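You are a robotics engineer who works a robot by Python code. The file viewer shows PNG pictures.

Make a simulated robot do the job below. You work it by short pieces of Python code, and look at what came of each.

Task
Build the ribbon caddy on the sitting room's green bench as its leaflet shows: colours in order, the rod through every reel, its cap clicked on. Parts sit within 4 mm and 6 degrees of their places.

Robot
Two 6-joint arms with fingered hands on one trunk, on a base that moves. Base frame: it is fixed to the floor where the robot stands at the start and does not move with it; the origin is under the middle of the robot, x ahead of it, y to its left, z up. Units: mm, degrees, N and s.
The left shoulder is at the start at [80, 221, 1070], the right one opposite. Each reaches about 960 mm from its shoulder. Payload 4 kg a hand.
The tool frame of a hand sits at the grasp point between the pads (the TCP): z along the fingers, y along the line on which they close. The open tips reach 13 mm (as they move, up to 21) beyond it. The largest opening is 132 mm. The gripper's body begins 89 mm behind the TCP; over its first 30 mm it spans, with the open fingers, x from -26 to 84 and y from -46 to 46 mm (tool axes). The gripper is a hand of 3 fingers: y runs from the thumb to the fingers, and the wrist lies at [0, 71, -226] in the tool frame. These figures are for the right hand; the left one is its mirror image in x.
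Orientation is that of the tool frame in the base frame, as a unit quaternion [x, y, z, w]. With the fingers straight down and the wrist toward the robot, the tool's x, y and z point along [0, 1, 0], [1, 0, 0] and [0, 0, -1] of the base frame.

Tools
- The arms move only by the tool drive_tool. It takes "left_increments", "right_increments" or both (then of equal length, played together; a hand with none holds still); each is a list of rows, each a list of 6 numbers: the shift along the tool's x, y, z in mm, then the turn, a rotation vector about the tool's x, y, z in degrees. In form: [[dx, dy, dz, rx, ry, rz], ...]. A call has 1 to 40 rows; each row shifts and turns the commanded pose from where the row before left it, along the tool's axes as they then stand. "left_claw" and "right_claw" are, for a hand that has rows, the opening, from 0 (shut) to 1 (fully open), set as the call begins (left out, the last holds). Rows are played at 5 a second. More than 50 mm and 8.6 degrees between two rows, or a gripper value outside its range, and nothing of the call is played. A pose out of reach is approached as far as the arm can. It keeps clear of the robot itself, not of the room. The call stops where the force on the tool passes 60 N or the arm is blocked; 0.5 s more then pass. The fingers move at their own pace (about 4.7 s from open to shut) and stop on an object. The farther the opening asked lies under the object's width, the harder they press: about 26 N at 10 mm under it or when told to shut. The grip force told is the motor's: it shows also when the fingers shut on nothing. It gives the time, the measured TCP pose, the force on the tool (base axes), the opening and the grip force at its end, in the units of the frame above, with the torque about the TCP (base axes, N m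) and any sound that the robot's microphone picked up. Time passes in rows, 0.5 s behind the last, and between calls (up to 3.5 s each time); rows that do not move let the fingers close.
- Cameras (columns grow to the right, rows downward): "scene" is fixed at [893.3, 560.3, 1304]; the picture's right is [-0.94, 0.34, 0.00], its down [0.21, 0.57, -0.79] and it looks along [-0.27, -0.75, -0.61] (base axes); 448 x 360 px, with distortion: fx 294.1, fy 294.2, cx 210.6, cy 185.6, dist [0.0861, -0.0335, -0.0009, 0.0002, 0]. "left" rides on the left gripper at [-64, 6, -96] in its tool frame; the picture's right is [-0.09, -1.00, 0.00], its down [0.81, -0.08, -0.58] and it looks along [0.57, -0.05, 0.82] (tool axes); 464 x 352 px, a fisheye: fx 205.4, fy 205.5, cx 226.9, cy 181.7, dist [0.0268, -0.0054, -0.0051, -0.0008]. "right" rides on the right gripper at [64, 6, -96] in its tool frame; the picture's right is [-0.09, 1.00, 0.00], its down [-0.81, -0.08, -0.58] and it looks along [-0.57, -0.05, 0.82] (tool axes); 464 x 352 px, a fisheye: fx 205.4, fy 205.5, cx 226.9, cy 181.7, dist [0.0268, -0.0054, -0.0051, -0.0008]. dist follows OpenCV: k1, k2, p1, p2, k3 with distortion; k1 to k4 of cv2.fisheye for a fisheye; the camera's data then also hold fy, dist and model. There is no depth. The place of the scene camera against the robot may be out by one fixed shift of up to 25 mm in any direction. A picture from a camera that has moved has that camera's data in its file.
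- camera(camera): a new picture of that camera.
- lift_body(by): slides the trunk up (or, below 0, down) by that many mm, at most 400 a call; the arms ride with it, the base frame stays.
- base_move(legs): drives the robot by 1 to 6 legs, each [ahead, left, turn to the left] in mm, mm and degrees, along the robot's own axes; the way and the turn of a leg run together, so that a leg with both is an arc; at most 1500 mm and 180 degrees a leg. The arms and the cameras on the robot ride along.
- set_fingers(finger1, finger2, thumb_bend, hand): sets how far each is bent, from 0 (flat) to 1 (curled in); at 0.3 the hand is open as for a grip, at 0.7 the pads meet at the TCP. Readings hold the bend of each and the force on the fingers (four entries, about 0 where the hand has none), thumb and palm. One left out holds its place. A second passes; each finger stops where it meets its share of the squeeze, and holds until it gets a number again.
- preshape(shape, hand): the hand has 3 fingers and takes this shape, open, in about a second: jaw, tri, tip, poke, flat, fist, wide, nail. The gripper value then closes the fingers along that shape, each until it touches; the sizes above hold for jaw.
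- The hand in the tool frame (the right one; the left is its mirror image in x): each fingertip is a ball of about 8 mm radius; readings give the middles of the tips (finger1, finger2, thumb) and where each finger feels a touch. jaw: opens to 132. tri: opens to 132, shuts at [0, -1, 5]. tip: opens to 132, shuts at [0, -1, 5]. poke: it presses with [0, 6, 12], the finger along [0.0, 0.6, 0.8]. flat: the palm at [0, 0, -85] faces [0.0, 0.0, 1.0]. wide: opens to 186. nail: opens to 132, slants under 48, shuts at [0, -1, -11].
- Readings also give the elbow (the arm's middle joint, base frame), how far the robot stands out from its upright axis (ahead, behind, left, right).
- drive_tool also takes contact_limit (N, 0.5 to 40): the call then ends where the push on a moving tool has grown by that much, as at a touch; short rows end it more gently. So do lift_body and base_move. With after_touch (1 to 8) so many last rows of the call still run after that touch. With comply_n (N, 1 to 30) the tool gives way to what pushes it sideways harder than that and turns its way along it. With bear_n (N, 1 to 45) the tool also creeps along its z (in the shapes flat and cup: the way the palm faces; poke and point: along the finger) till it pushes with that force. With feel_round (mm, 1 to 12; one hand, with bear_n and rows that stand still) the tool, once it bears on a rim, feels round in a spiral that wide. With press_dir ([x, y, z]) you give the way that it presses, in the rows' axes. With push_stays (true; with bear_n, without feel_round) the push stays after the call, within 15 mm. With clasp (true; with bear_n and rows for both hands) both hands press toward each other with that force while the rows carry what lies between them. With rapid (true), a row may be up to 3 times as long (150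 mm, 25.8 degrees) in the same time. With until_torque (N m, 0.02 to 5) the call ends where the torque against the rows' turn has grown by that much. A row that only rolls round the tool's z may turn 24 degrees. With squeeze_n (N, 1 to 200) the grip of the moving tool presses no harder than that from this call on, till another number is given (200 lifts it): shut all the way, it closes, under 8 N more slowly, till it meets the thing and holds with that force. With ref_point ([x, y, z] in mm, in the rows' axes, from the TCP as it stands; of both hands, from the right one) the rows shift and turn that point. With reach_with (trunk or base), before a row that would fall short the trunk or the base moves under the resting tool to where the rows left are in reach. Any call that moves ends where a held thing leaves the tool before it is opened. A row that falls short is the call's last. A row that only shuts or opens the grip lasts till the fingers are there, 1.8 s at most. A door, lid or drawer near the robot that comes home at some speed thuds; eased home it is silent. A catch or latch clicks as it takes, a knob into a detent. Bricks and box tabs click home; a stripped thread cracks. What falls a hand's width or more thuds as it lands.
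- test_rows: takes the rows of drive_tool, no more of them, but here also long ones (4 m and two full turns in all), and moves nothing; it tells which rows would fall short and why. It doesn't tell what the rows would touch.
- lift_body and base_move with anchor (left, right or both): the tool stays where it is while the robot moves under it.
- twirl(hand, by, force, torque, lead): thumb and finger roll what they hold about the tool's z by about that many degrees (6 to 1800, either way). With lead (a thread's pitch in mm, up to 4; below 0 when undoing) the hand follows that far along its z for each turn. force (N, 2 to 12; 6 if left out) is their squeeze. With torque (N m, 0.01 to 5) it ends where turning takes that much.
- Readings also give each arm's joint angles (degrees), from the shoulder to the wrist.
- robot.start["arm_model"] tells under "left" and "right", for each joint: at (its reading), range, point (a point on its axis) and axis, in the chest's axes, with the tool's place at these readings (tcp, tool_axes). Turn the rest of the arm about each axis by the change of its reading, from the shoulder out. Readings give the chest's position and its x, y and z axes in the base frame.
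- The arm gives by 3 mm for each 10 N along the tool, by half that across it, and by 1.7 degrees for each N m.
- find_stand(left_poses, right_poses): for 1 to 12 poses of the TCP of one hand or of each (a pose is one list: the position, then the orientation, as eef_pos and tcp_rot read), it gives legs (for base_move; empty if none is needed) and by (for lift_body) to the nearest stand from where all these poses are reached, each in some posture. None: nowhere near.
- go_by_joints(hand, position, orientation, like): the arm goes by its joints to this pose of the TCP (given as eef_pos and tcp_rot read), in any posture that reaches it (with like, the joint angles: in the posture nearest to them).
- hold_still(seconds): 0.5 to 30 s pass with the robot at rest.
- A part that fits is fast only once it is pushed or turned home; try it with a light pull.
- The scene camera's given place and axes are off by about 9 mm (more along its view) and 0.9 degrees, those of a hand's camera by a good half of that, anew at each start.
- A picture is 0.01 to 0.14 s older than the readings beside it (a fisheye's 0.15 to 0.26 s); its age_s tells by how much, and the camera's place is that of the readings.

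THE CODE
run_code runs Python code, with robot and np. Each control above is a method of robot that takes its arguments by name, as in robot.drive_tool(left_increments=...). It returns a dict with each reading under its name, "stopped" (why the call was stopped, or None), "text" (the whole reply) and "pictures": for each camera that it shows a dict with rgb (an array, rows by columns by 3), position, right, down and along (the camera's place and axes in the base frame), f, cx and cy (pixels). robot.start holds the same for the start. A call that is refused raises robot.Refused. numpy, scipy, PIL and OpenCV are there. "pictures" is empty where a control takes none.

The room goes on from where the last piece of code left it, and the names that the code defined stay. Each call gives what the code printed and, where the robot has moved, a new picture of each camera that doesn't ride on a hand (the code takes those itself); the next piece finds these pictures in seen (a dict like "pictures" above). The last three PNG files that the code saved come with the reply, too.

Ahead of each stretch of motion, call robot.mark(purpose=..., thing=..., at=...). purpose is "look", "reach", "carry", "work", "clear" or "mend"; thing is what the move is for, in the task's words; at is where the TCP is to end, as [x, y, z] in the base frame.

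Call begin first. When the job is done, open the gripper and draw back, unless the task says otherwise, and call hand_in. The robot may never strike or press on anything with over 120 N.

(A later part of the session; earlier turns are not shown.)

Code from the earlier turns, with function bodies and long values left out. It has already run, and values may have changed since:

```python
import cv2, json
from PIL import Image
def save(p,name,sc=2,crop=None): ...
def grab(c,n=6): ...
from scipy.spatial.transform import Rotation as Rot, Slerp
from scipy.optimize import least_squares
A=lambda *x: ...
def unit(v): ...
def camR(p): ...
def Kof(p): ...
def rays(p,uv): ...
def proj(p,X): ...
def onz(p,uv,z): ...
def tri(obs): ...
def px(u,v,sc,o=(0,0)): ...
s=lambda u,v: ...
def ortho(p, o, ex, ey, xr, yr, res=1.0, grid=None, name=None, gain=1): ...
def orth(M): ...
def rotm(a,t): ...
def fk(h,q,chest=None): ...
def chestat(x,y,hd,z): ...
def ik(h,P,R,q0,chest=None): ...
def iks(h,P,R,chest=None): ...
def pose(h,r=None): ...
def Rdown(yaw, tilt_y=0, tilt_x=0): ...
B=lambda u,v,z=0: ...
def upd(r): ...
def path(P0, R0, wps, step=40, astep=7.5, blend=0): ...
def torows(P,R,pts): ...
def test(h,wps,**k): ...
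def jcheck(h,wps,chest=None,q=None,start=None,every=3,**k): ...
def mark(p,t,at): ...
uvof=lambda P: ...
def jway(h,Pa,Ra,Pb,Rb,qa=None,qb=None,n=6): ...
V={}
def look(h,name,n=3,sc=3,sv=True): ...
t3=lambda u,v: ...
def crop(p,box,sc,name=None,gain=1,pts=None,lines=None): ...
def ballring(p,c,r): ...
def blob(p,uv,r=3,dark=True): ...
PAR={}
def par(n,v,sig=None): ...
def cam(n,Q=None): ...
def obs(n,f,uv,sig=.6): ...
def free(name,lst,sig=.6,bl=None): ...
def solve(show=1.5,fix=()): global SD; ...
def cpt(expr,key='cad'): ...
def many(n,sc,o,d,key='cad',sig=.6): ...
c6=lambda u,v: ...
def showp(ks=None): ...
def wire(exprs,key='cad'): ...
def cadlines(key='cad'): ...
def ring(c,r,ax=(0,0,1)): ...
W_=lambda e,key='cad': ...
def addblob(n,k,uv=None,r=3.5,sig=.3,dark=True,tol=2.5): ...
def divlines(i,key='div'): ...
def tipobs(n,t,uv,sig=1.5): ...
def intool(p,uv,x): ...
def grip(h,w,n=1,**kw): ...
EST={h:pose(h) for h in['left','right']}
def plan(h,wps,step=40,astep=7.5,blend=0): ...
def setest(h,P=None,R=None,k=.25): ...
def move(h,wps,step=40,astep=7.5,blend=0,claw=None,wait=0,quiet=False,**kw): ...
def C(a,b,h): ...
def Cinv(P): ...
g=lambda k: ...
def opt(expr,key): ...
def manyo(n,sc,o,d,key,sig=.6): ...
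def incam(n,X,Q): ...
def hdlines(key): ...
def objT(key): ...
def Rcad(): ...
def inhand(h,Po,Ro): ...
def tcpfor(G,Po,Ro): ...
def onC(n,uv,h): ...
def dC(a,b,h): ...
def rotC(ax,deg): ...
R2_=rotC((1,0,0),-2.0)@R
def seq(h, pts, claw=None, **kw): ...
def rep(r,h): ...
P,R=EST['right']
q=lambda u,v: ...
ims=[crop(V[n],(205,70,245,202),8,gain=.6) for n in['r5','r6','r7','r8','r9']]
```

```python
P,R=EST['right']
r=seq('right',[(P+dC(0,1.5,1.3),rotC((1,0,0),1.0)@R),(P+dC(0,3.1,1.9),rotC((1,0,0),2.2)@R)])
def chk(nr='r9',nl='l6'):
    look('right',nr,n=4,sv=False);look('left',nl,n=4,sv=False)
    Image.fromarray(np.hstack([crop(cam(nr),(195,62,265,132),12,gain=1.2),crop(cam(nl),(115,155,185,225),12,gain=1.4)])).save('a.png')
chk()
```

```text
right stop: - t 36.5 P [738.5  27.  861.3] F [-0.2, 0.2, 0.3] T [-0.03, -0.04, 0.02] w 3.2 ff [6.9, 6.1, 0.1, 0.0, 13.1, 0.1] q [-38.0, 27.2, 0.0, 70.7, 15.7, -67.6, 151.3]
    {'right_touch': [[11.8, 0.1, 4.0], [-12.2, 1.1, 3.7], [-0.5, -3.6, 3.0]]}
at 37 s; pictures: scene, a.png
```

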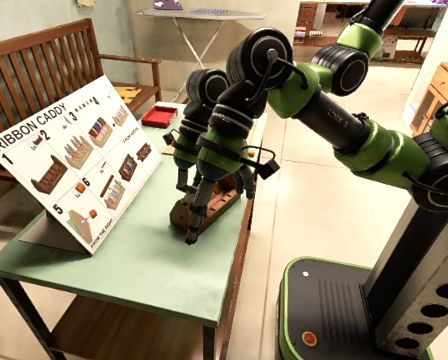

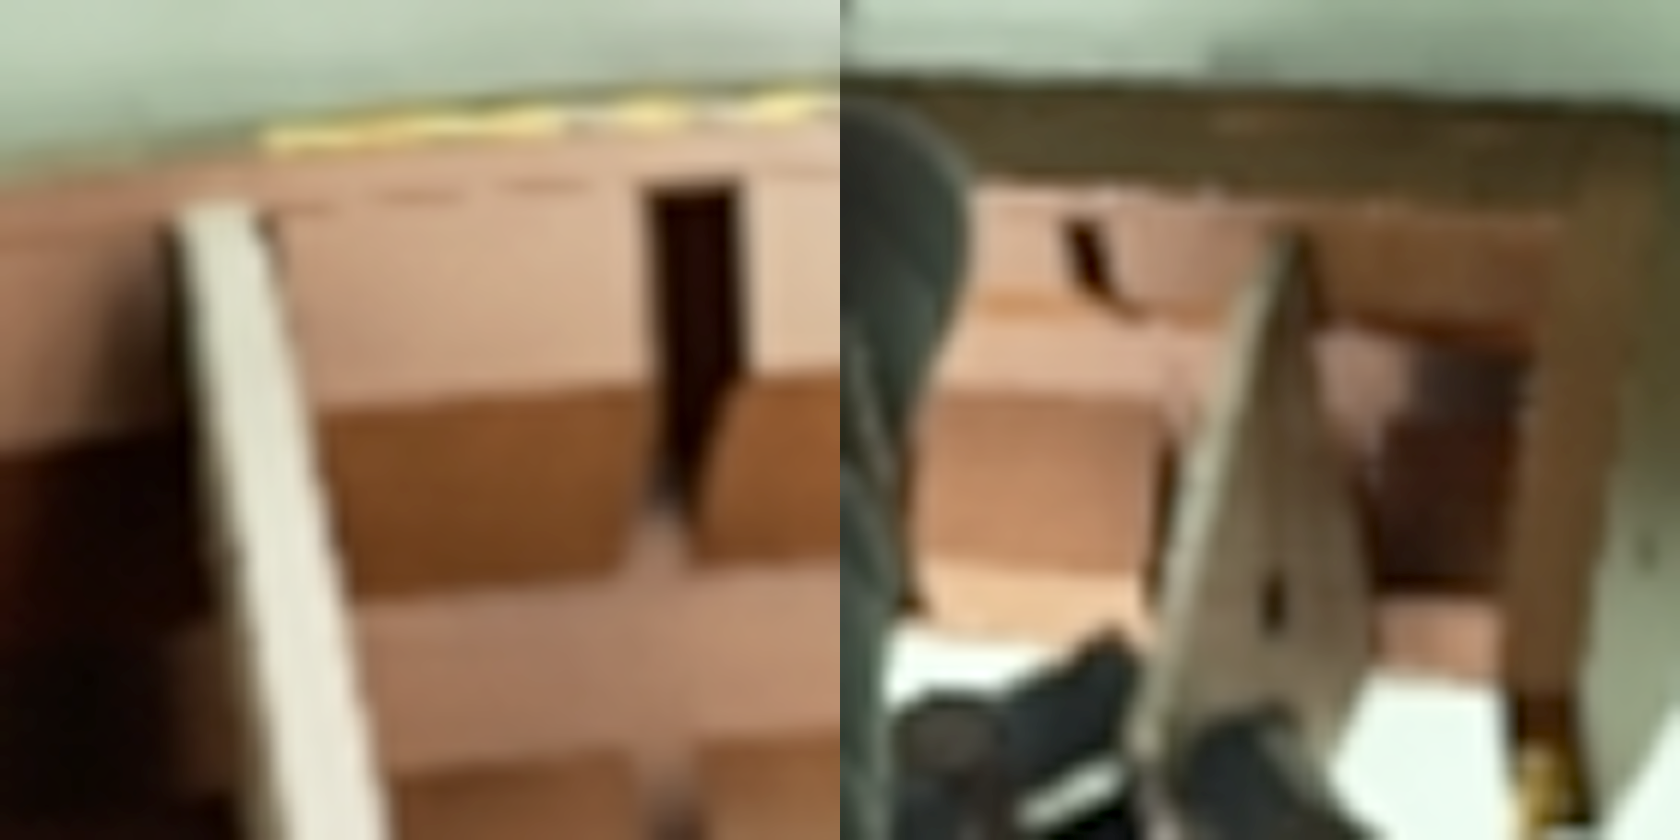

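```python
P,R=EST['right']
r=seq('right',[(P+dC(0,.9,0),None),(P+dC(0,.9,-.7),None),(P+dC(0,.9,-2),None),(P+dC(0,.6,-4),None),(P+dC(0,-.4,-6.5),rotC((1,0,0),.9)@R)]+[(P+dC(0,-.4,-z),None) for z in np.arange(9,25,2.5)],contact_limit=4)
print(Cinv(EST['right'][0]));chk()
```

```text
right stop: stopped in row 12 (right hand): the force on the tool changed by as much as was asked; the t 39.4 P [739.   26.  842.4] F [-1.0, 0.1, 0.5] T [0.04, -0.03, -0.01] w 2.7 ff [7.2, 6.3, 0.0, 0.1, 14.5, 0.0] q [-37.5, 27.4, 0.0, 67.3, 17.3, -64.9, 149.9]
    {'right_touch': [[11.8, 0.5, 4.4], [-11.6, 1.0, 4.1], [-0.4, -3.5, 3.1]]}
[47.96  1.59 82.66]
at 39 s; pictures: scene, a.png
```

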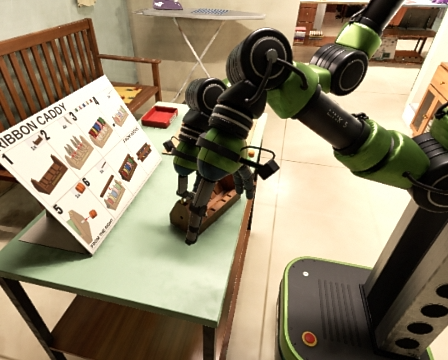

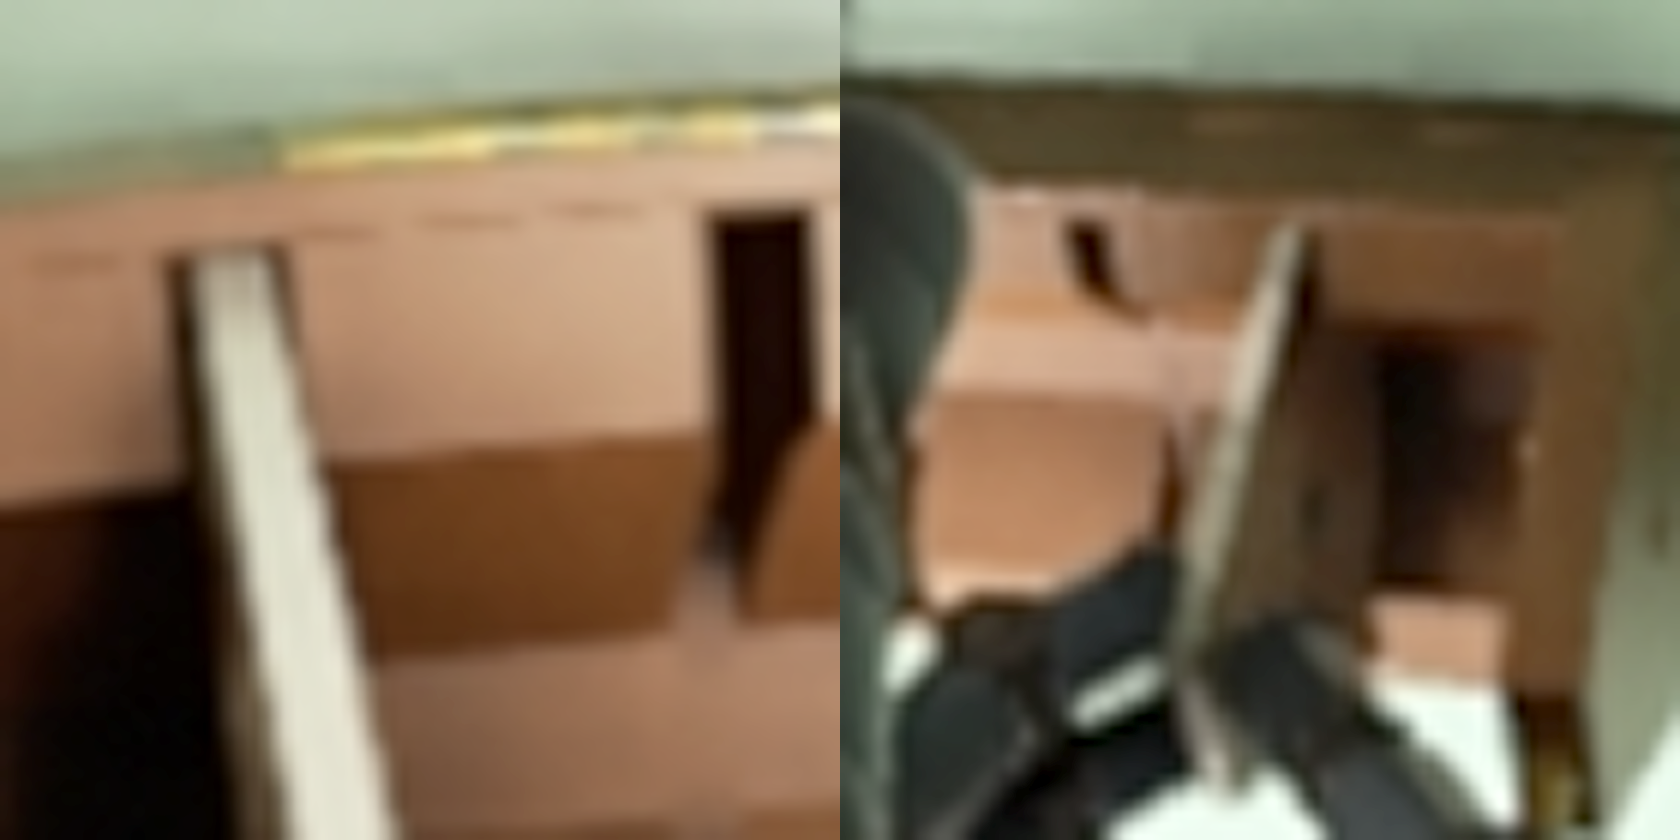

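```python
P,R=EST['right']
mark('clear','first divider',P+A(0,0,50))
r=grip('right',14)
look('right','r10',n=4,sv=False)
top=W_('dp,0,dh','div');Rg=Rdown(PAR['div'][2])
mark('reach','second divider',top+A(0,0,-3))
r=move('right',[(P+A(0,0,20),None)],step=10,quiet=True)
r=move('right',[(P+A(0,0,70),None),(top+A(0,0,75),Rg),(top+A(0,0,18),Rg)],step=35,blend=45,claw=22/132)
look('right','r11',n=4);look('left','l7',n=4,sv=False);crop(cam('l7'),(110,150,210,255),8,'c.png',1.4);
```

```text
right stop: - t 40.8 P [739.2  25.8 843.2] F [-1.77, -0.5, 1.22] T [0.08, -0.14, 0.02] w 13.4 ff [0.1, 0.0, 0.1, 0.0, 3.4, 0.0] q [-37.5, 27.4, 0.0, 67.4, 17.4, -64.9, 149.9]
    {'right_touch': [None, None, [2.1, -44.9, -24.5]]}
[[12.4, 10.7, 5.4], [-11.4, 11.2, 5.2], [-0.6, -15.5, 1.9]] [0.68, 0.68, 0.65]
right stop: - t 45.4 P [ 572.5 -321.1  862.2] F [0.0, 0.3, -0.3] T [0.02, -0.02, -0.03] w 23.0 ff [0.0, 0.0, 0.1, 0.0, 0.0, 0.0] q [8.3, 19.4, 0.0, 81.9, 41.0, -102.9, 92.4]
    off [-0.31 -0.9   1.44] [ 0.14  0.08 -0.23]
at 45 s; pictures: scene, r11.png, c.png
```

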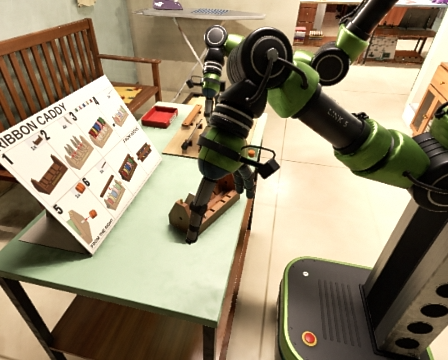

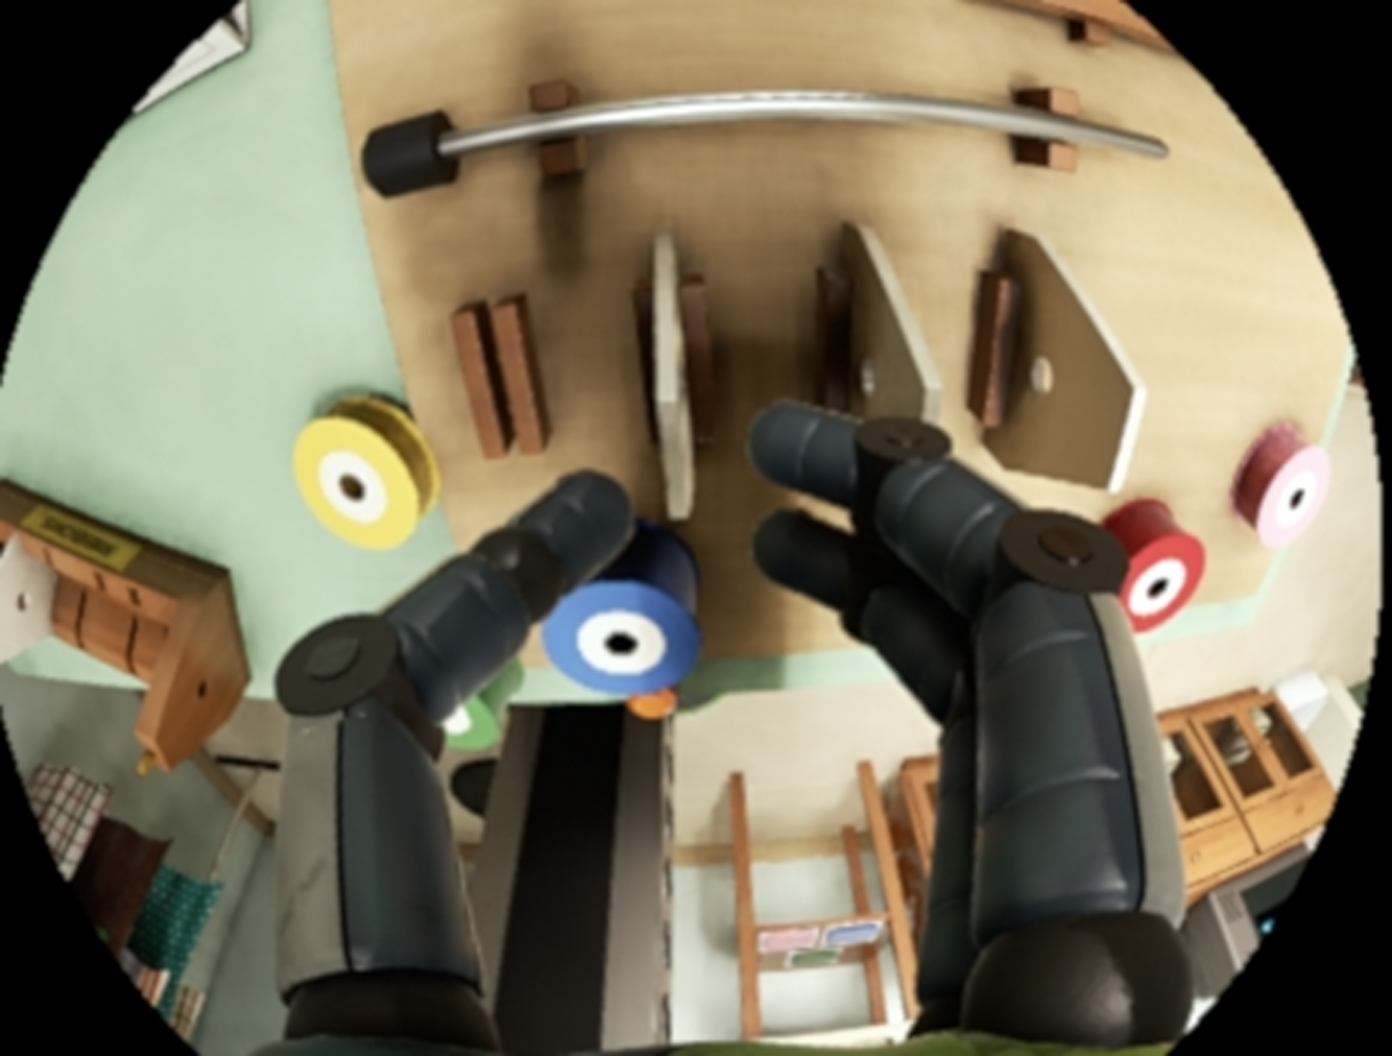

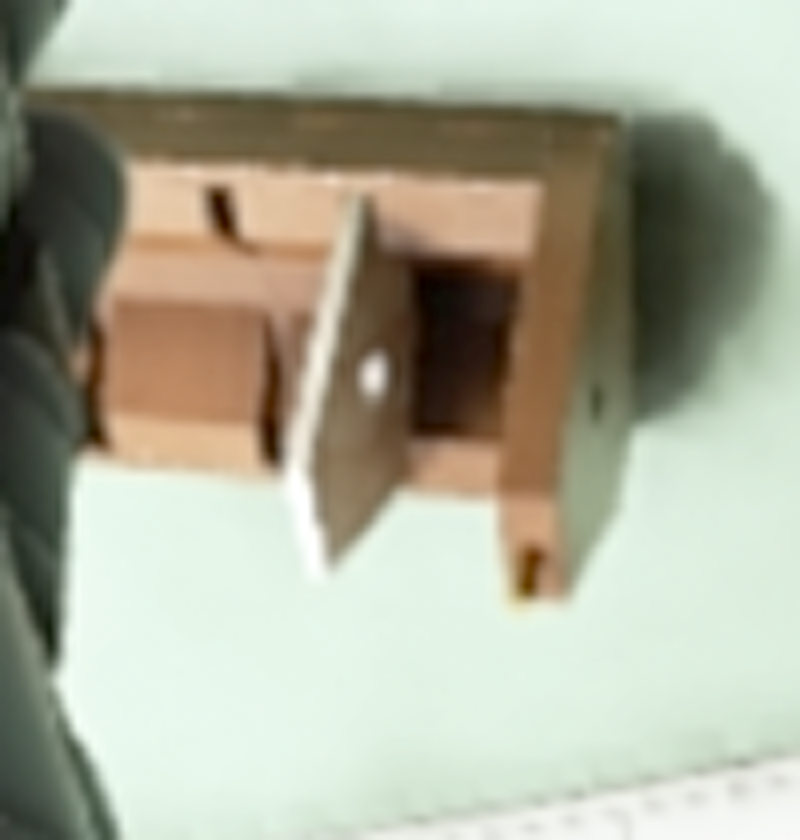

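```python
def shift(na,nb,box):
    a=cv2.cvtColor(V[na]['rgb'],cv2.COLOR_RGB2GRAY).astype(np.float32);b=cv2.cvtColor(V[nb]['rgb'],cv2.COLOR_RGB2GRAY).astype(np.float32)
    M=np.float32([[1,0,box[0]],[0,1,box[1]]])
    cc,M=cv2.findTransformECC(a[box[1]:box[3],box[0]:box[2]],b,M,cv2.MOTION_TRANSLATION,(3,100,1e-5),None,3)
    return M[:,2]-A(box[:2]),round(cc,2)
for nb in['l3','l6','l7']:
    print(nb,'leaflet',shift('l2',nb,(225,230,285,300)),'corner',shift('l2',nb,(260,60,295,90)),'caddy',shift('l2',nb,(172,158,195,230)))
def camdiff(na,nb): return cam(na)['position']-cam(nb)['position']
print(camdiff('l7','l2'))
def dv(n,uv,h): 
    x,y,t=PAR['div'];return rotm(A(0,0,1),-np.radians(t))@(onz(cam(n),uv,g('zt')+h)-A(x,y,g('zt')))
print(dv('r11',t3(667,401),g('dh')),dv('r11',t3(680,519),g('dh')),g('dp'))
```

```text
l3 leaflet (array([-0.31,  0.14]), 1.0) corner (array([-0.32,  0.08]), 1.0) caddy (array([ 0.08, -0.13]), 0.93)
l6 leaflet (array([-0.19,  0.11]), 1.0) corner (array([-0.12,  0.31]), 1.0) caddy (array([ 1.94, -0.36]), 0.91)
l7 leaflet (array([ 0.06, -0.05]), 1.0) corner (array([ 0.11, -0.06]), 1.0) caddy (array([2.01, 0.14]), 0.99)
[ 1.15 -0.66 -0.55]
[54.27 14.9  83.02] [ 54.33 -13.19  83.02] 54.61987884526107
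at 45 s; pictures: none, as the robot has not moved
```

```python
PAR['cad0']=PAR['cad'].copy()
CUR=PAR['cad'].copy();del PAR['cad0']
CUR[:2]+=dC(2.7,0,0)[:2]
def Rcad(): return rotm(A(0,0,1),np.radians(CUR[2]))
def C(a,b,h): return A(CUR[0],CUR[1],g('zt'))+Rcad()@A(a,b,h)
def Cinv(P): return (A(P)-C(0,0,0))@Rcad()
def curlines():
    o=PAR['cad'];PAR['cad']=CUR;L=cadlines();PAR['cad']=o;return L
def pickdiv(i,slot,name):
    top=W_('%d*dp,0,dh'%i,'div');Rg=Rdown(PAR['div'][2])
    Pg=top+A(0,0,-3)+Rg[:,1]*0.7
    r=move('right',[(Pg,Rg)],step=8,quiet=True)
    r=grip('right',0,1,squeeze_n=15)
    look('right','g%d'%i,n=3,sv=False)
    assert r['right_finger forces'][4]>8 and r['right_grip_width']>1
    P=EST['right'][0];Rp=rotC((1,0,0),-1.5)@rotC((0,1,0),5.9)@Rdown(CUR[2]-180)
    mark('carry',name,C(slot,0,88))
    r=move('right',[(P+A(0,0,24),None)],step=8,quiet=True)
    assert not r['stopped']
    r=move('right',[(P+A(0,0,105),None),(C(slot,2,195),Rp),(C(slot-.5,2.5,109),Rp)],step=30,blend=45,wait=1)
pickdiv(1,g('a3'),'second divider');chk()
```

```text
right stop: - t 48.2 P [ 572.4 -319.4  840.2] F [0.02, -0.25, 0.08] T [0.03, 0.05, 0.01] w 2.7 ff [6.6, 6.6, 0.0, 0.1, 12.9, 0.0] q [8.2, 19.1, 0.0, 78.6, 40.5, -100.1, 90.1]
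    {'right_touch': [[12.1, 0.9, 4.1], [-12.4, 1.3, 4.0], [-0.3, -3.2, 2.0]]}
[[11.7, 7.4, 4.4], [-12.1, 7.8, 4.7], [-0.1, -9.1, 3.4]] [0.71, 0.71, 0.69]
right stop: - t 54.3 P [711.4  12.3 866.4] F [-0.1, -0.4, -1.1] T [0.01, 0.01, -0.04] w 0.6 ff [6.4, 6.5, 0.1, 0.0, 13.0, 0.1] q [-37.2, 21.8, 0.0, 80.0, 14.7, -70.5, 151.1]
    {'right_touch': [[11.8, 1.6, 4.4], [-12.8, 0.9, 3.9], [0.6, -3.3, 3.8]]}
    off [-3.36  0.26 -2.34] [ 0.04 -0.24 -0.09]
at 54 s; pictures: scene, a.png
```

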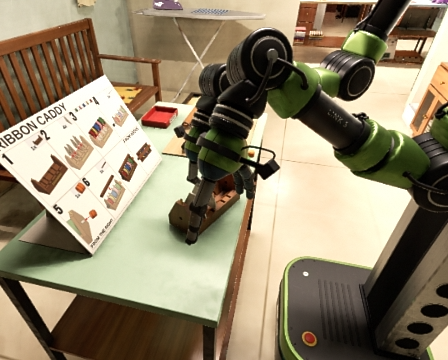

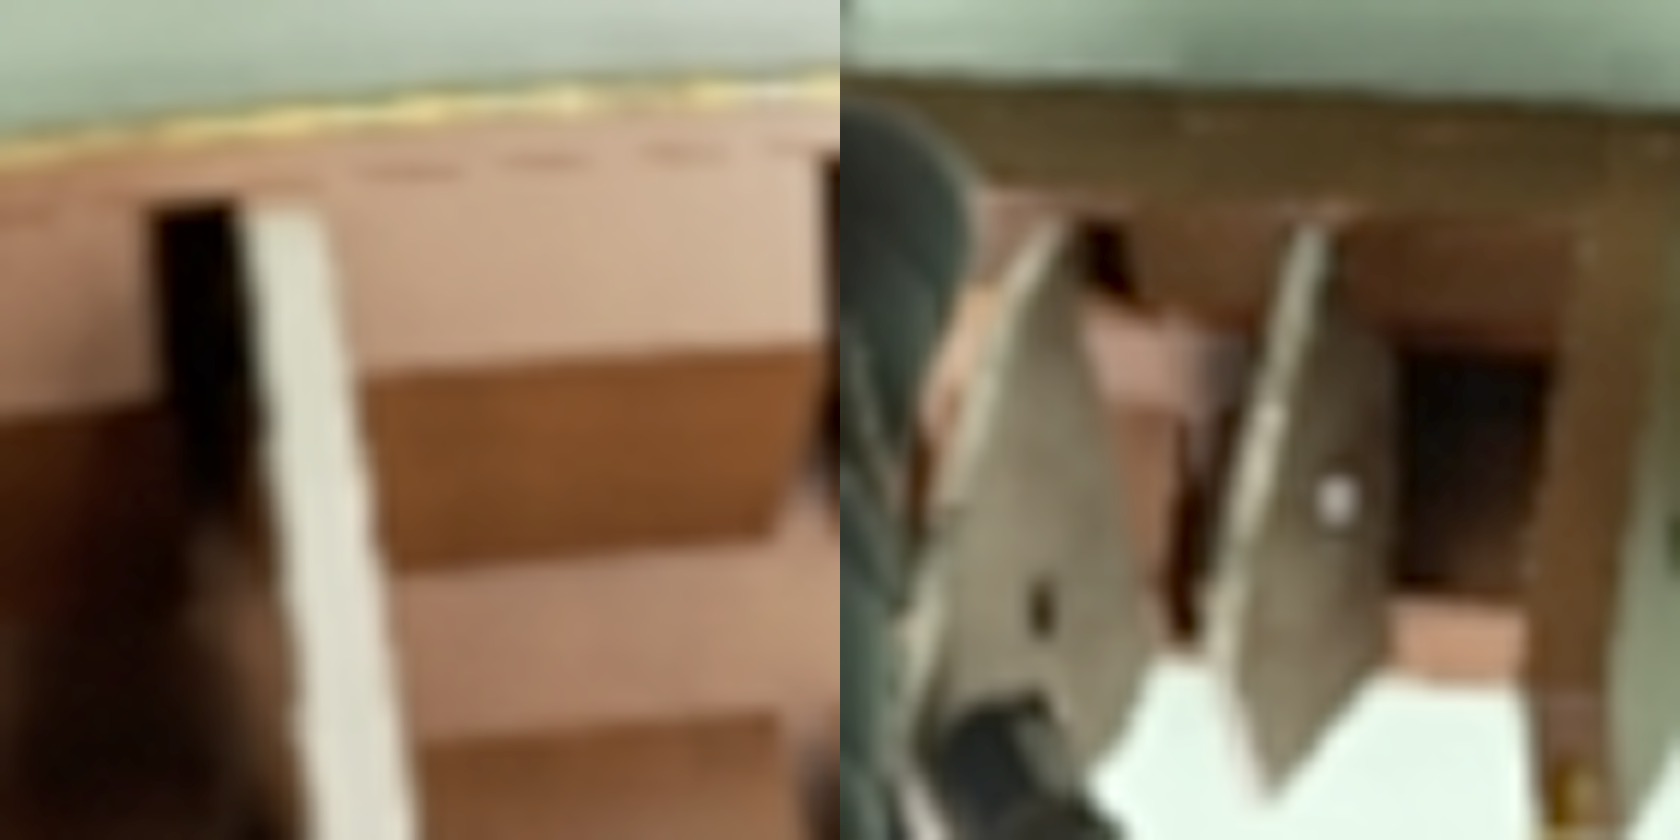

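```python
qr=lambda u,v:px(u,v,12,(195,62));ql=lambda u,v:px(u-840,v,12,(115,155))
def camtcp(n):
    p=V[n];return p['position']-p['R']@A(63.5*(1 if p['hand']=='right' else -1),6,-95.7)
print(Cinv(V['r9']['P']),Cinv(camtcp('r9')))
def divfix(slot_uv,foot_uv,hf,n='r9'):
    s_=onC(n,slot_uv,30.4);f_=onC(n,foot_uv,hf);p=cam(n)
    # foot in tool frame
    o=A(63.5,6,-95.7)+V[n]['R'].T@(p['position']-V[n]['position']);d=V[n]['R'].T@rays(p,foot_uv)[0];ft=o+d*(70.5-o[2])/d[2]
    print('slot',s_,'foot',f_,'foot-slot',f_-s_,'foot in tool',ft,'tilt',np.degrees(np.arctan2(-1-ft[1],67)))
    return f_-s_
divfix(qr(203,201),qr(283,203),37)
divfix(px(335,265,16,(195,62)),px(313,290,16,(195,62)),34,'r7')
print(onC('l6',ql(1099,221),30.4),onC('l6',ql(1060,222),35))
crop(cam('r9'),(170,62,300,202),7,'b.png',1.2);
```

```text
[ 14.59   4.49 106.66] [ 14.57   3.79 107.61]
slot [ 16.26 -39.66  30.4 ] foot [ 11.27 -39.51  37.  ] foot-slot [-5.    0.15  6.6 ] foot in tool [41.47 -3.82 70.5 ] tilt 2.4094727213081977
slot [ 45.09 -38.02  30.4 ] foot [ 46.41 -37.31  34.  ] foot-slot [1.32 0.7  3.6 ] foot in tool [41.11 -6.91 70.5 ] tilt 5.041647989685723
[18.47 38.23 30.4 ] [14.82 40.88 35.  ]
at 54 s; pictures: b.png
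```

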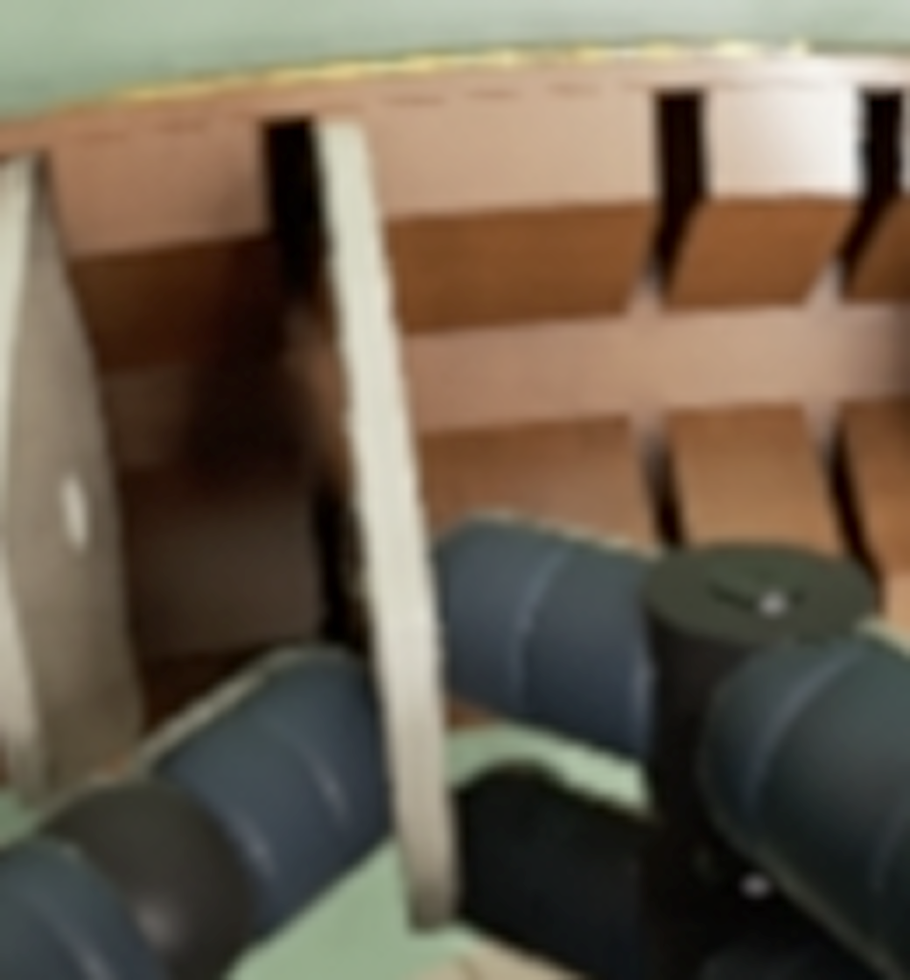

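```python
def insertdiv(da,db,pitch,hnow,hcontact,depth,roll0=-1.5):
    # da,db: present offset of the foot from the slot; pitch: turn about b to make it upright
    P,R=EST['right'];ft=P+dC(0,0,-70);out=[]
    def at(a,b,h,roll):
        Q=rotC((1,0,0),roll-roll0)@rotC((0,1,0),pitch)
        return (ft+dC(a-da,b-db,h-(hnow-hcontact))+Q@(P-ft),Q@R)
    pts=[at(0,-1.6,4,-3),at(0,-1.6,2.5,-3),at(0,-1.5,.7,-3),at(0,-.4,0,-3),at(0,.4,-.6,-3),at(0,.4,-2,-3),at(0,.3,-4,-2.5),at(0,.1,-6.5,-1.5),at(0,0,-9,-.5)]
    pts+=[at(0,0,-z,0) for z in np.linspace(9,depth,int(np.ceil((depth-9)/3))+1)[1:]]
    r=seq('right',pts,contact_limit=3.5);print(Cinv(EST['right'][0]));return r
r=insertdiv(-4.9,.3,-3.0,107.2,101.5,16);chk()
```

```text
right stop: stopped in row 5 (right hand): the force on the tool changed by as much as was asked; the  t 55.8 P [713.6  13.3 864.7] F [-0.3, 0.2, 0.9] T [0.02, 0.01, 0.02] w 0.5 ff [6.2, 6.9, 0.1, 0.1, 13.2, 0.0] q [-37.4, 20.1, 0.0, 81.7, 14.8, -67.6, 150.4]
    {'right_touch': [[12.2, 0.1, 5.0], [-12.6, 0.4, 3.7], [0.1, -2.5, 3.9]]}
[ 16.98   4.18 104.96]
at 56 s; pictures: scene, a.png
```

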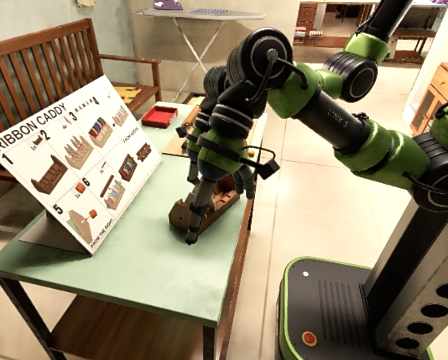

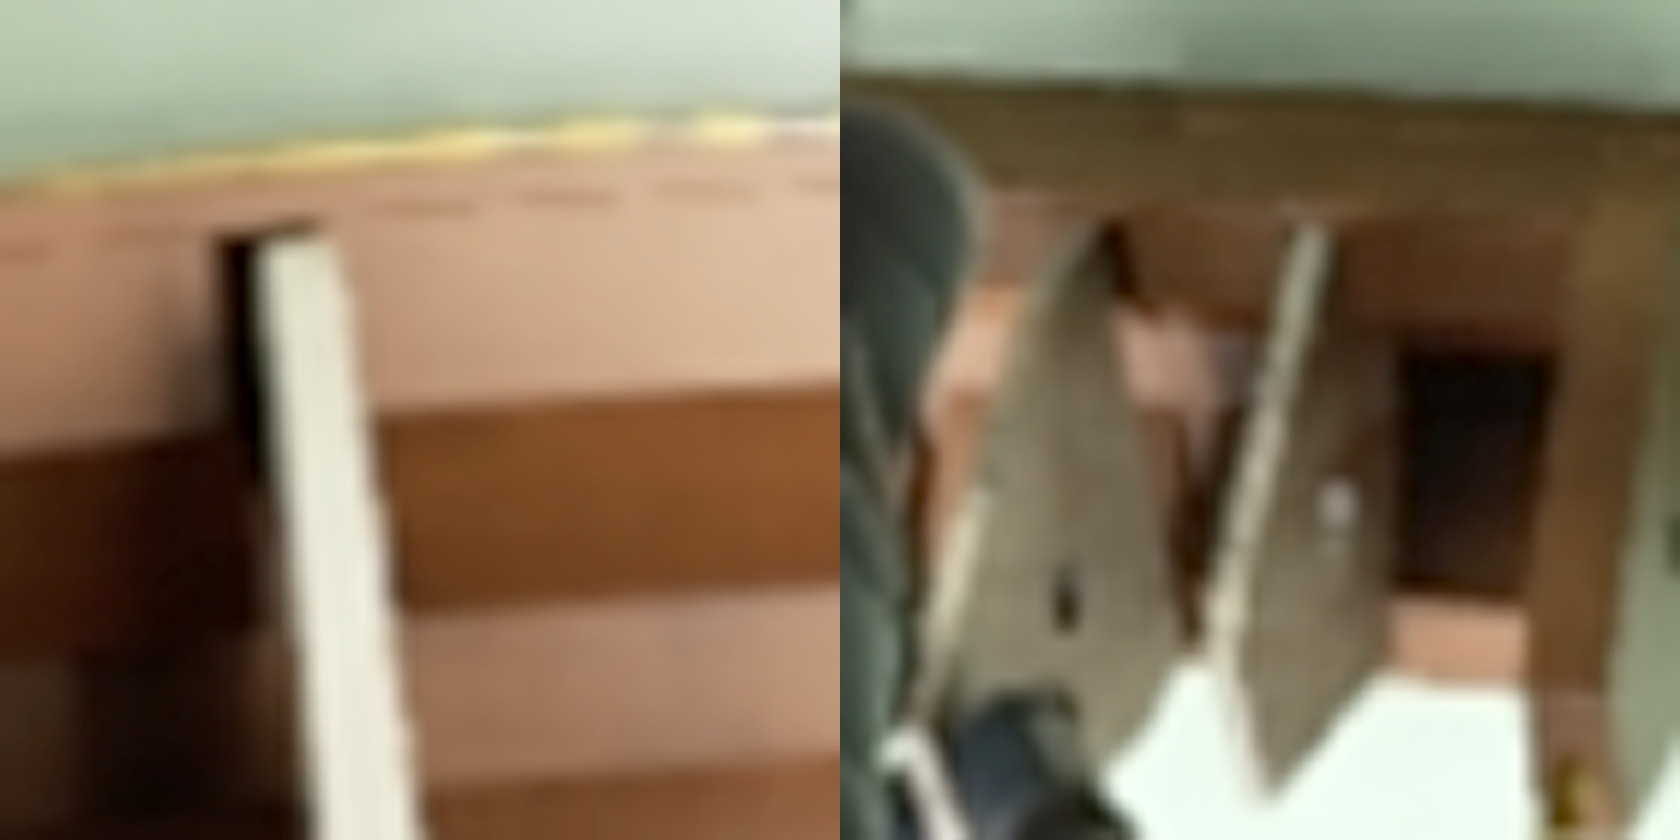

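```python
d=divfix(qr(272,228),qr(298,237),32);print(Cinv(camtcp('r9')))
P,R=EST['right'];Q=rotC((1,0,0),-1.0)
pts=[(P+dC(.3,0,1.2),Q@R),(P+dC(1.9,0,1.2),None),(P+dC(1.9,0,.3),None),(P+dC(1.9,0,-.9),None),(P+dC(1.9,.6,-1.5),None),(P+dC(1.9,1.2,-2),None),(P+dC(1.9,1.2,-3.5),None),(P+dC(1.9,1.0,-6),None),(P+dC(1.9,-.1,-9),R),(P+dC(1.9,-1.2,-12),Q.T@R),(P+dC(1.9,-1.2,-15),None),(P+dC(1.9,-1.2,-17),None)]
r=seq('right',pts,contact_limit=3.5);print(Cinv(EST['right'][0]));chk()
```

```text
slot [ 17.54 -38.21  30.4 ] foot [ 15.91 -37.55  32.  ] foot-slot [-1.63  0.66  1.6 ] foot in tool [39.15 -2.9  70.5 ] tilt 1.6206561518859015
[ 16.82   5.   103.57]
right stop: stopped in row 10 (right hand): the force on the tool changed by as much as was asked; the t 58.4 P [716.9  14.  858.7] F [-0.6, -0.5, 0.8] T [-0.01, -0.02, -0.03] w 0.5 ff [7.2, 6.5, 0.0, 0.0, 13.5, 0.0] q [-37.7, 20.1, 0.0, 80.9, 14.4, -66.4, 150.4]
    {'right_touch': [[10.4, 1.2, 4.2], [-12.2, 1.6, 5.3], [-0.4, -3.2, 3.8]]}
[20.16  3.04 98.96]
at 58 s; pictures: scene, a.png
```

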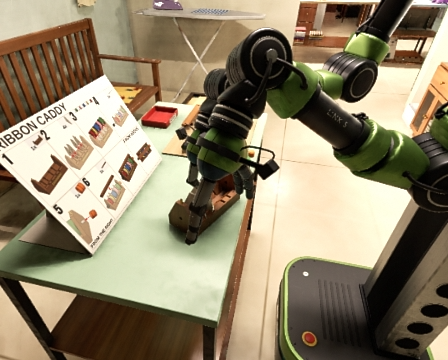

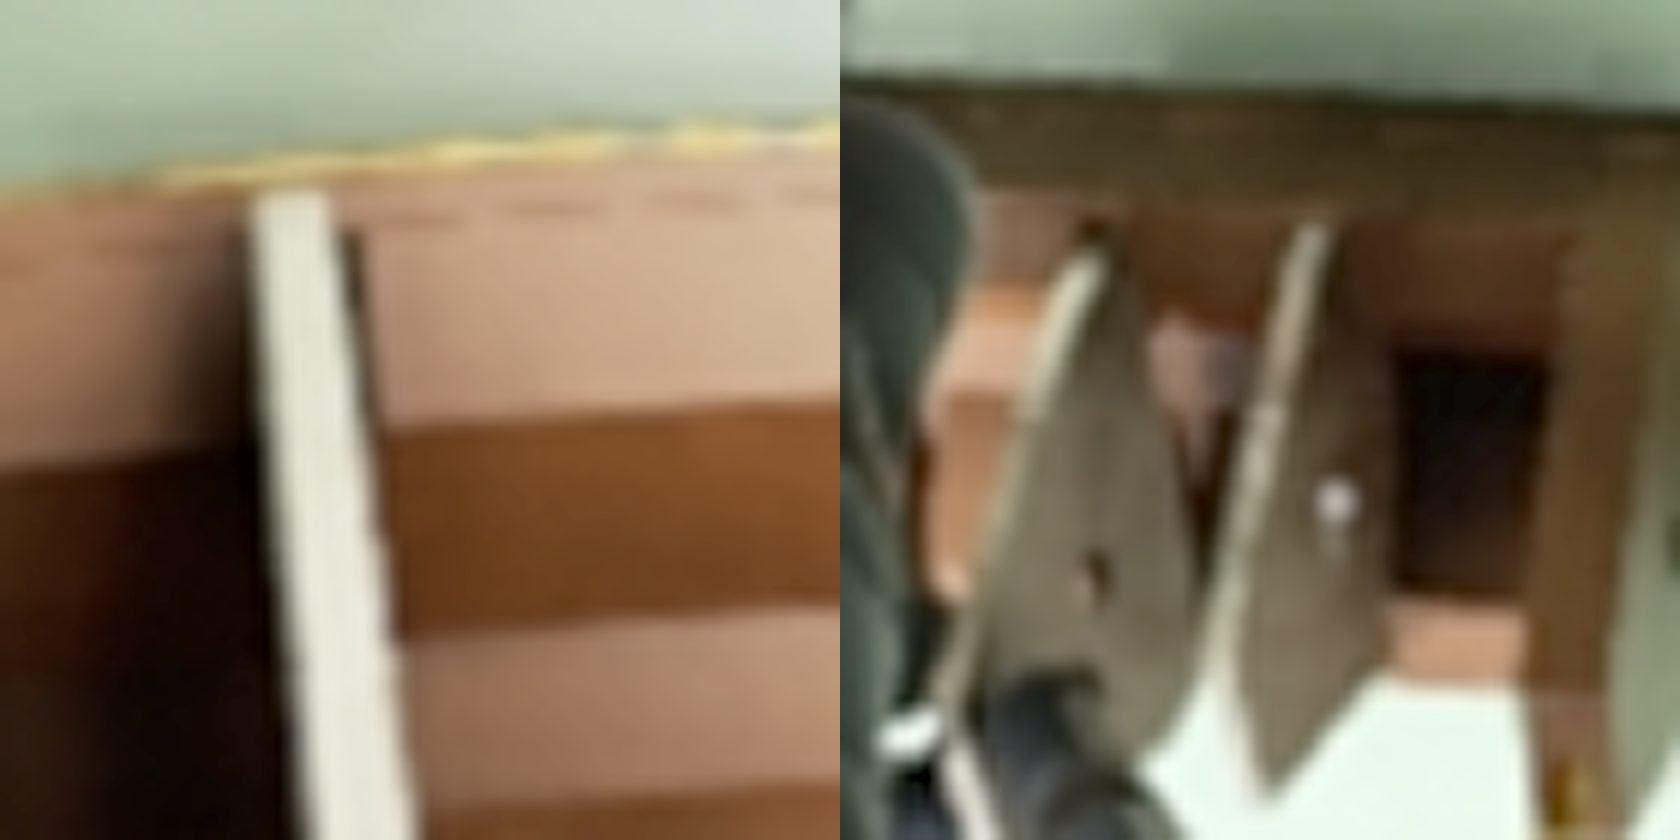

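```python
def lin(p): return (np.asarray(p['rgb'],np.float32)/255)**2.2
def edges(p,segs,rng=2.5,thr=.01,chan=None):
    # segs: (X0,X1,n,inside offset,sign) sign=+1: brighter at the inside; returns 3D index t, uv, normal
    I=lin(p).mean(2) if chan is None else chan;out=[]
    ts=np.arange(-rng-.5,rng+.51,.125)
    for k,(X0,X1,n,ins,sg) in enumerate(segs):
        for t in np.linspace(0,1,n):
            X=X0+(X1-X0)*t;u=proj(p,[X,X+unit(X1-X0)*.2,X+A(ins)*.2]);d=unit(u[1]-u[0]);nr=A(-d[1],d[0])
            if nr@(u[2]-u[0])<0: nr=-nr
            pr=0
            for o in(-.7,0,.7):
                q_=(u[0]+o*d+ts[:,None]*nr).astype(np.float32);pr=pr+cv2.remap(I,q_[:,0][None],q_[:,1][None],cv2.INTER_CUBIC)[0]/3
            gr=(pr[8:]-pr[:-8]);gr=gr*sg if sg else np.abs(gr);i=gr.argmax()
            if gr[i]<thr or i in(0,len(gr)-1): continue
            lo=i;hi=i
            while lo>0 and gr[lo-1]>gr[i]*.6: lo-=1
            while hi<len(gr)-1 and gr[hi+1]>gr[i]*.6: hi+=1
            w=gr[lo:hi+1]-gr[i]*.6;s0=(w*ts[4:-4][lo:hi+1]).sum()/w.sum()
            out.append((k,t,u[0]+s0*nr,nr))
    return out
def efit(ps,segf,x0,sig,rngs=(3,2,1.5),thr=.01,chans=None):
    x0=A(x0);x=x0.copy()
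    if isinstance(ps,dict): ps=[ps];sf=[segf]
    else: sf=segf
    for rg in rngs:
        Es=[edges(p,f(x),rg,thr,None if chans is None else chans[j]) for j,(p,f) in enumerate(zip(ps,sf))]
        def res(x):
            r=[]
            for p,f,E in zip(ps,sf,Es):
                S=f(x);X=A([S[k][0]+(S[k][1]-S[k][0])*t for k,t,_,_ in E])
                r.append(((proj(p,X)-A([e[2] for e in E]))*A([e[3] for e in E])).sum(1)/.25)
            e=np.concatenate(r);e=np.sign(e)*np.sqrt(4*np.log1p(e*e/4))
            return np.r_[e,(x-x0)/A(sig)]
        s_=least_squares(res,x);x=s_.x
    return x,np.sqrt(np.mean(s_.fun**2))*.25,Es
def slotsegs(x,near=('a1','a2','a3','a4'),far=('a1','a2')):
    Rm=Rcad()@rotm(A(0,0,1),np.radians(x[3]));o=C(*x[:3]);f=lambda a,b,h:o+Rm@A(a,b,h);S=[];sw=x[4];Hs=30.4
    for lst,sb in((near,-1),(far,1)):
        for k in lst:
            for sg in(1,-1): S.append((f(g(k)+sg*sw,sb*28.5,Hs),f(g(k)+sg*sw,sb*37.5,Hs),5,Rm@A(sg,0,0),1))
            S.append((f(g(k)-1,sb*(36.5+sw),Hs),f(g(k)+1,sb*(36.5+sw),Hs),4,Rm@A(0,sb,0),1))
    return S
def divplane(n,x0=(-1,2,0,2)):
    p=cam(n);P=camtcp(n);R=p['R']
    def segs(x):
        Rm=R@Rot.from_euler('xz',[x[1],x[2]],degrees=True).as_matrix();o=P+R@A(1.5,x[0],3.5);f=lambda a,b,c:o+Rm@A(a,b,c);S=[]
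        for sg in(1,-1):
            S.append((f(38,sg*x[3],45),f(16,sg*x[3],-4),16,Rm@A(0,-sg,0),1));S.append((f(11,sg*x[3],-8),f(-5,sg*x[3],-8),8,Rm@A(0,-sg,0),1))
        return S
    x,e,E=efit(p,segs,x0,[1,5,3,.5],rngs=(3.5,2,1.5))
    Rm=R@Rot.from_euler('xz',[x[1],x[2]],degrees=True).as_matrix();o=P+R@A(1.5,x[0],3.5)
    return x,e,o,Rm
def divreport(n,slot,near,far,x0=(-1,2,0,2)):
    xc,e,E=efit(cam(n),lambda x:slotsegs(x,near,far),[0,0,0,0,2.9],[3,3,1,1,.5]);print('caddy',xc,e,len(E[0]))
    x,e,o,Rm=divplane(n,x0);print('div',x,e)
    Rc=Rcad()@rotm(A(0,0,1),np.radians(xc[3]));oc=C(*xc[:3]);t=lambda X:(X-oc)@Rc-A(g(slot),0,0)
    nn=-Rm[:,1]@Rc
    print('feet',t(o+Rm@A(39,0,67)),t(o+Rm@A(-39,0,67)),'top',t(o),'yaw',np.degrees(nn[1]),'lean(b)',-np.degrees(nn[2]))
    return xc
divreport('r9','a3',('a1','a2'),('a1','a2'))
print(divplane('r7',(-1,5,0,2))[:2],divplane('r5',(-1,0,0,2))[:2],divplane('g1',(-1,0,0,2))[:2])
print(efit(cam('r6'),lambda x:slotsegs(x),[-2.7,0,0,0,2.9],[3,3,1,1,.5])[:2])
crop(cam('r9'),(170,62,330,202),7,'b.png',1.2,lines=curlines());
```

```text
caddy [ 0.33 -0.2  -0.14 -0.31  3.69] 0.14759234672597552 35
div [0.29 3.06 0.16 1.87] 0.2004392973073989
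feet [  0.94 -40.67  31.86] [ 0.79 37.19 27.13] top [ 0.69  2.32 96.37] yaw 0.12584116753303332 lean(b) -0.14460310086996758
(array([-0.33,  6.41,  0.54,  1.85]), np.float64(0.19004281765987516)) (array([ 0.73,  0.99, -0.77,  1.88]), np.float64(0.18429591482313504)) (array([ 0.58,  1.97, -0.4 ,  1.88]), np.float64(0.1622411961033306))
(array([-2.48, -0.06,  0.06, -0.04,  3.7 ]), np.float64(0.12654346808892902))
at 58 s; pictures: b.png
```

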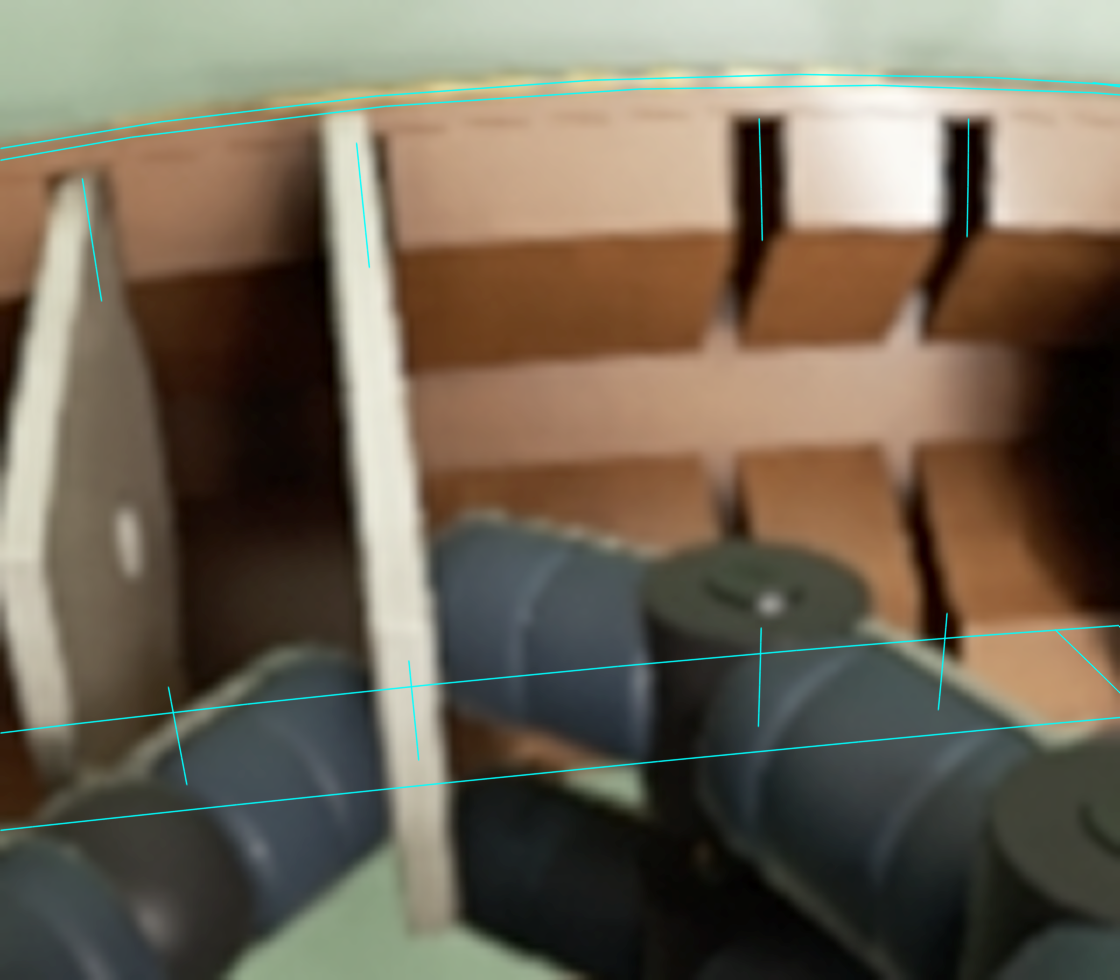

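```python
P,R=EST['right']
r=seq('right',[(P+dC(-.4,.3,1.3),rotC((1,0,0),1.0)@R),(P+dC(-1.0,.7,1.9),rotC((1,0,0),2.2)@R)])
chk();divreport('r9','a3',('a1','a2'),('a1','a2'));print(Cinv(V['r9']['P']),Cinv(camtcp('r9')))
```

```text
right stop: - t 59.1 P [713.8  15.5 859.8] F [0.6, -0.7, 0.4] T [-0.06, 0.0, 0.02] w 0.3 ff [6.9, 6.4, 0.0, 0.1, 13.3, 0.1] q [-36.8, 20.7, 0.0, 80.3, 16.6, -67.8, 150.2]
    {'right_touch': [[10.1, 1.3, 3.7], [-12.2, 1.0, 5.5], [-0.3, -2.3, 5.1]]}
caddy [-0.36  1.69 -0.78 -0.03  3.66] 0.13427353601438888 35
div [ 0.45  3.39 -0.17  1.87] 0.20535273390416942
feet [  0.31 -38.89  31.14] [ 0.03 39.1  29.58] top [-0.26  1.45 97.35] yaw 0.21203873530370926 lean(b) -0.3580540082488278
[ 18.31   5.95 100.06] [ 17.83   4.7  100.01]
at 59 s; pictures: scene, a.png
```

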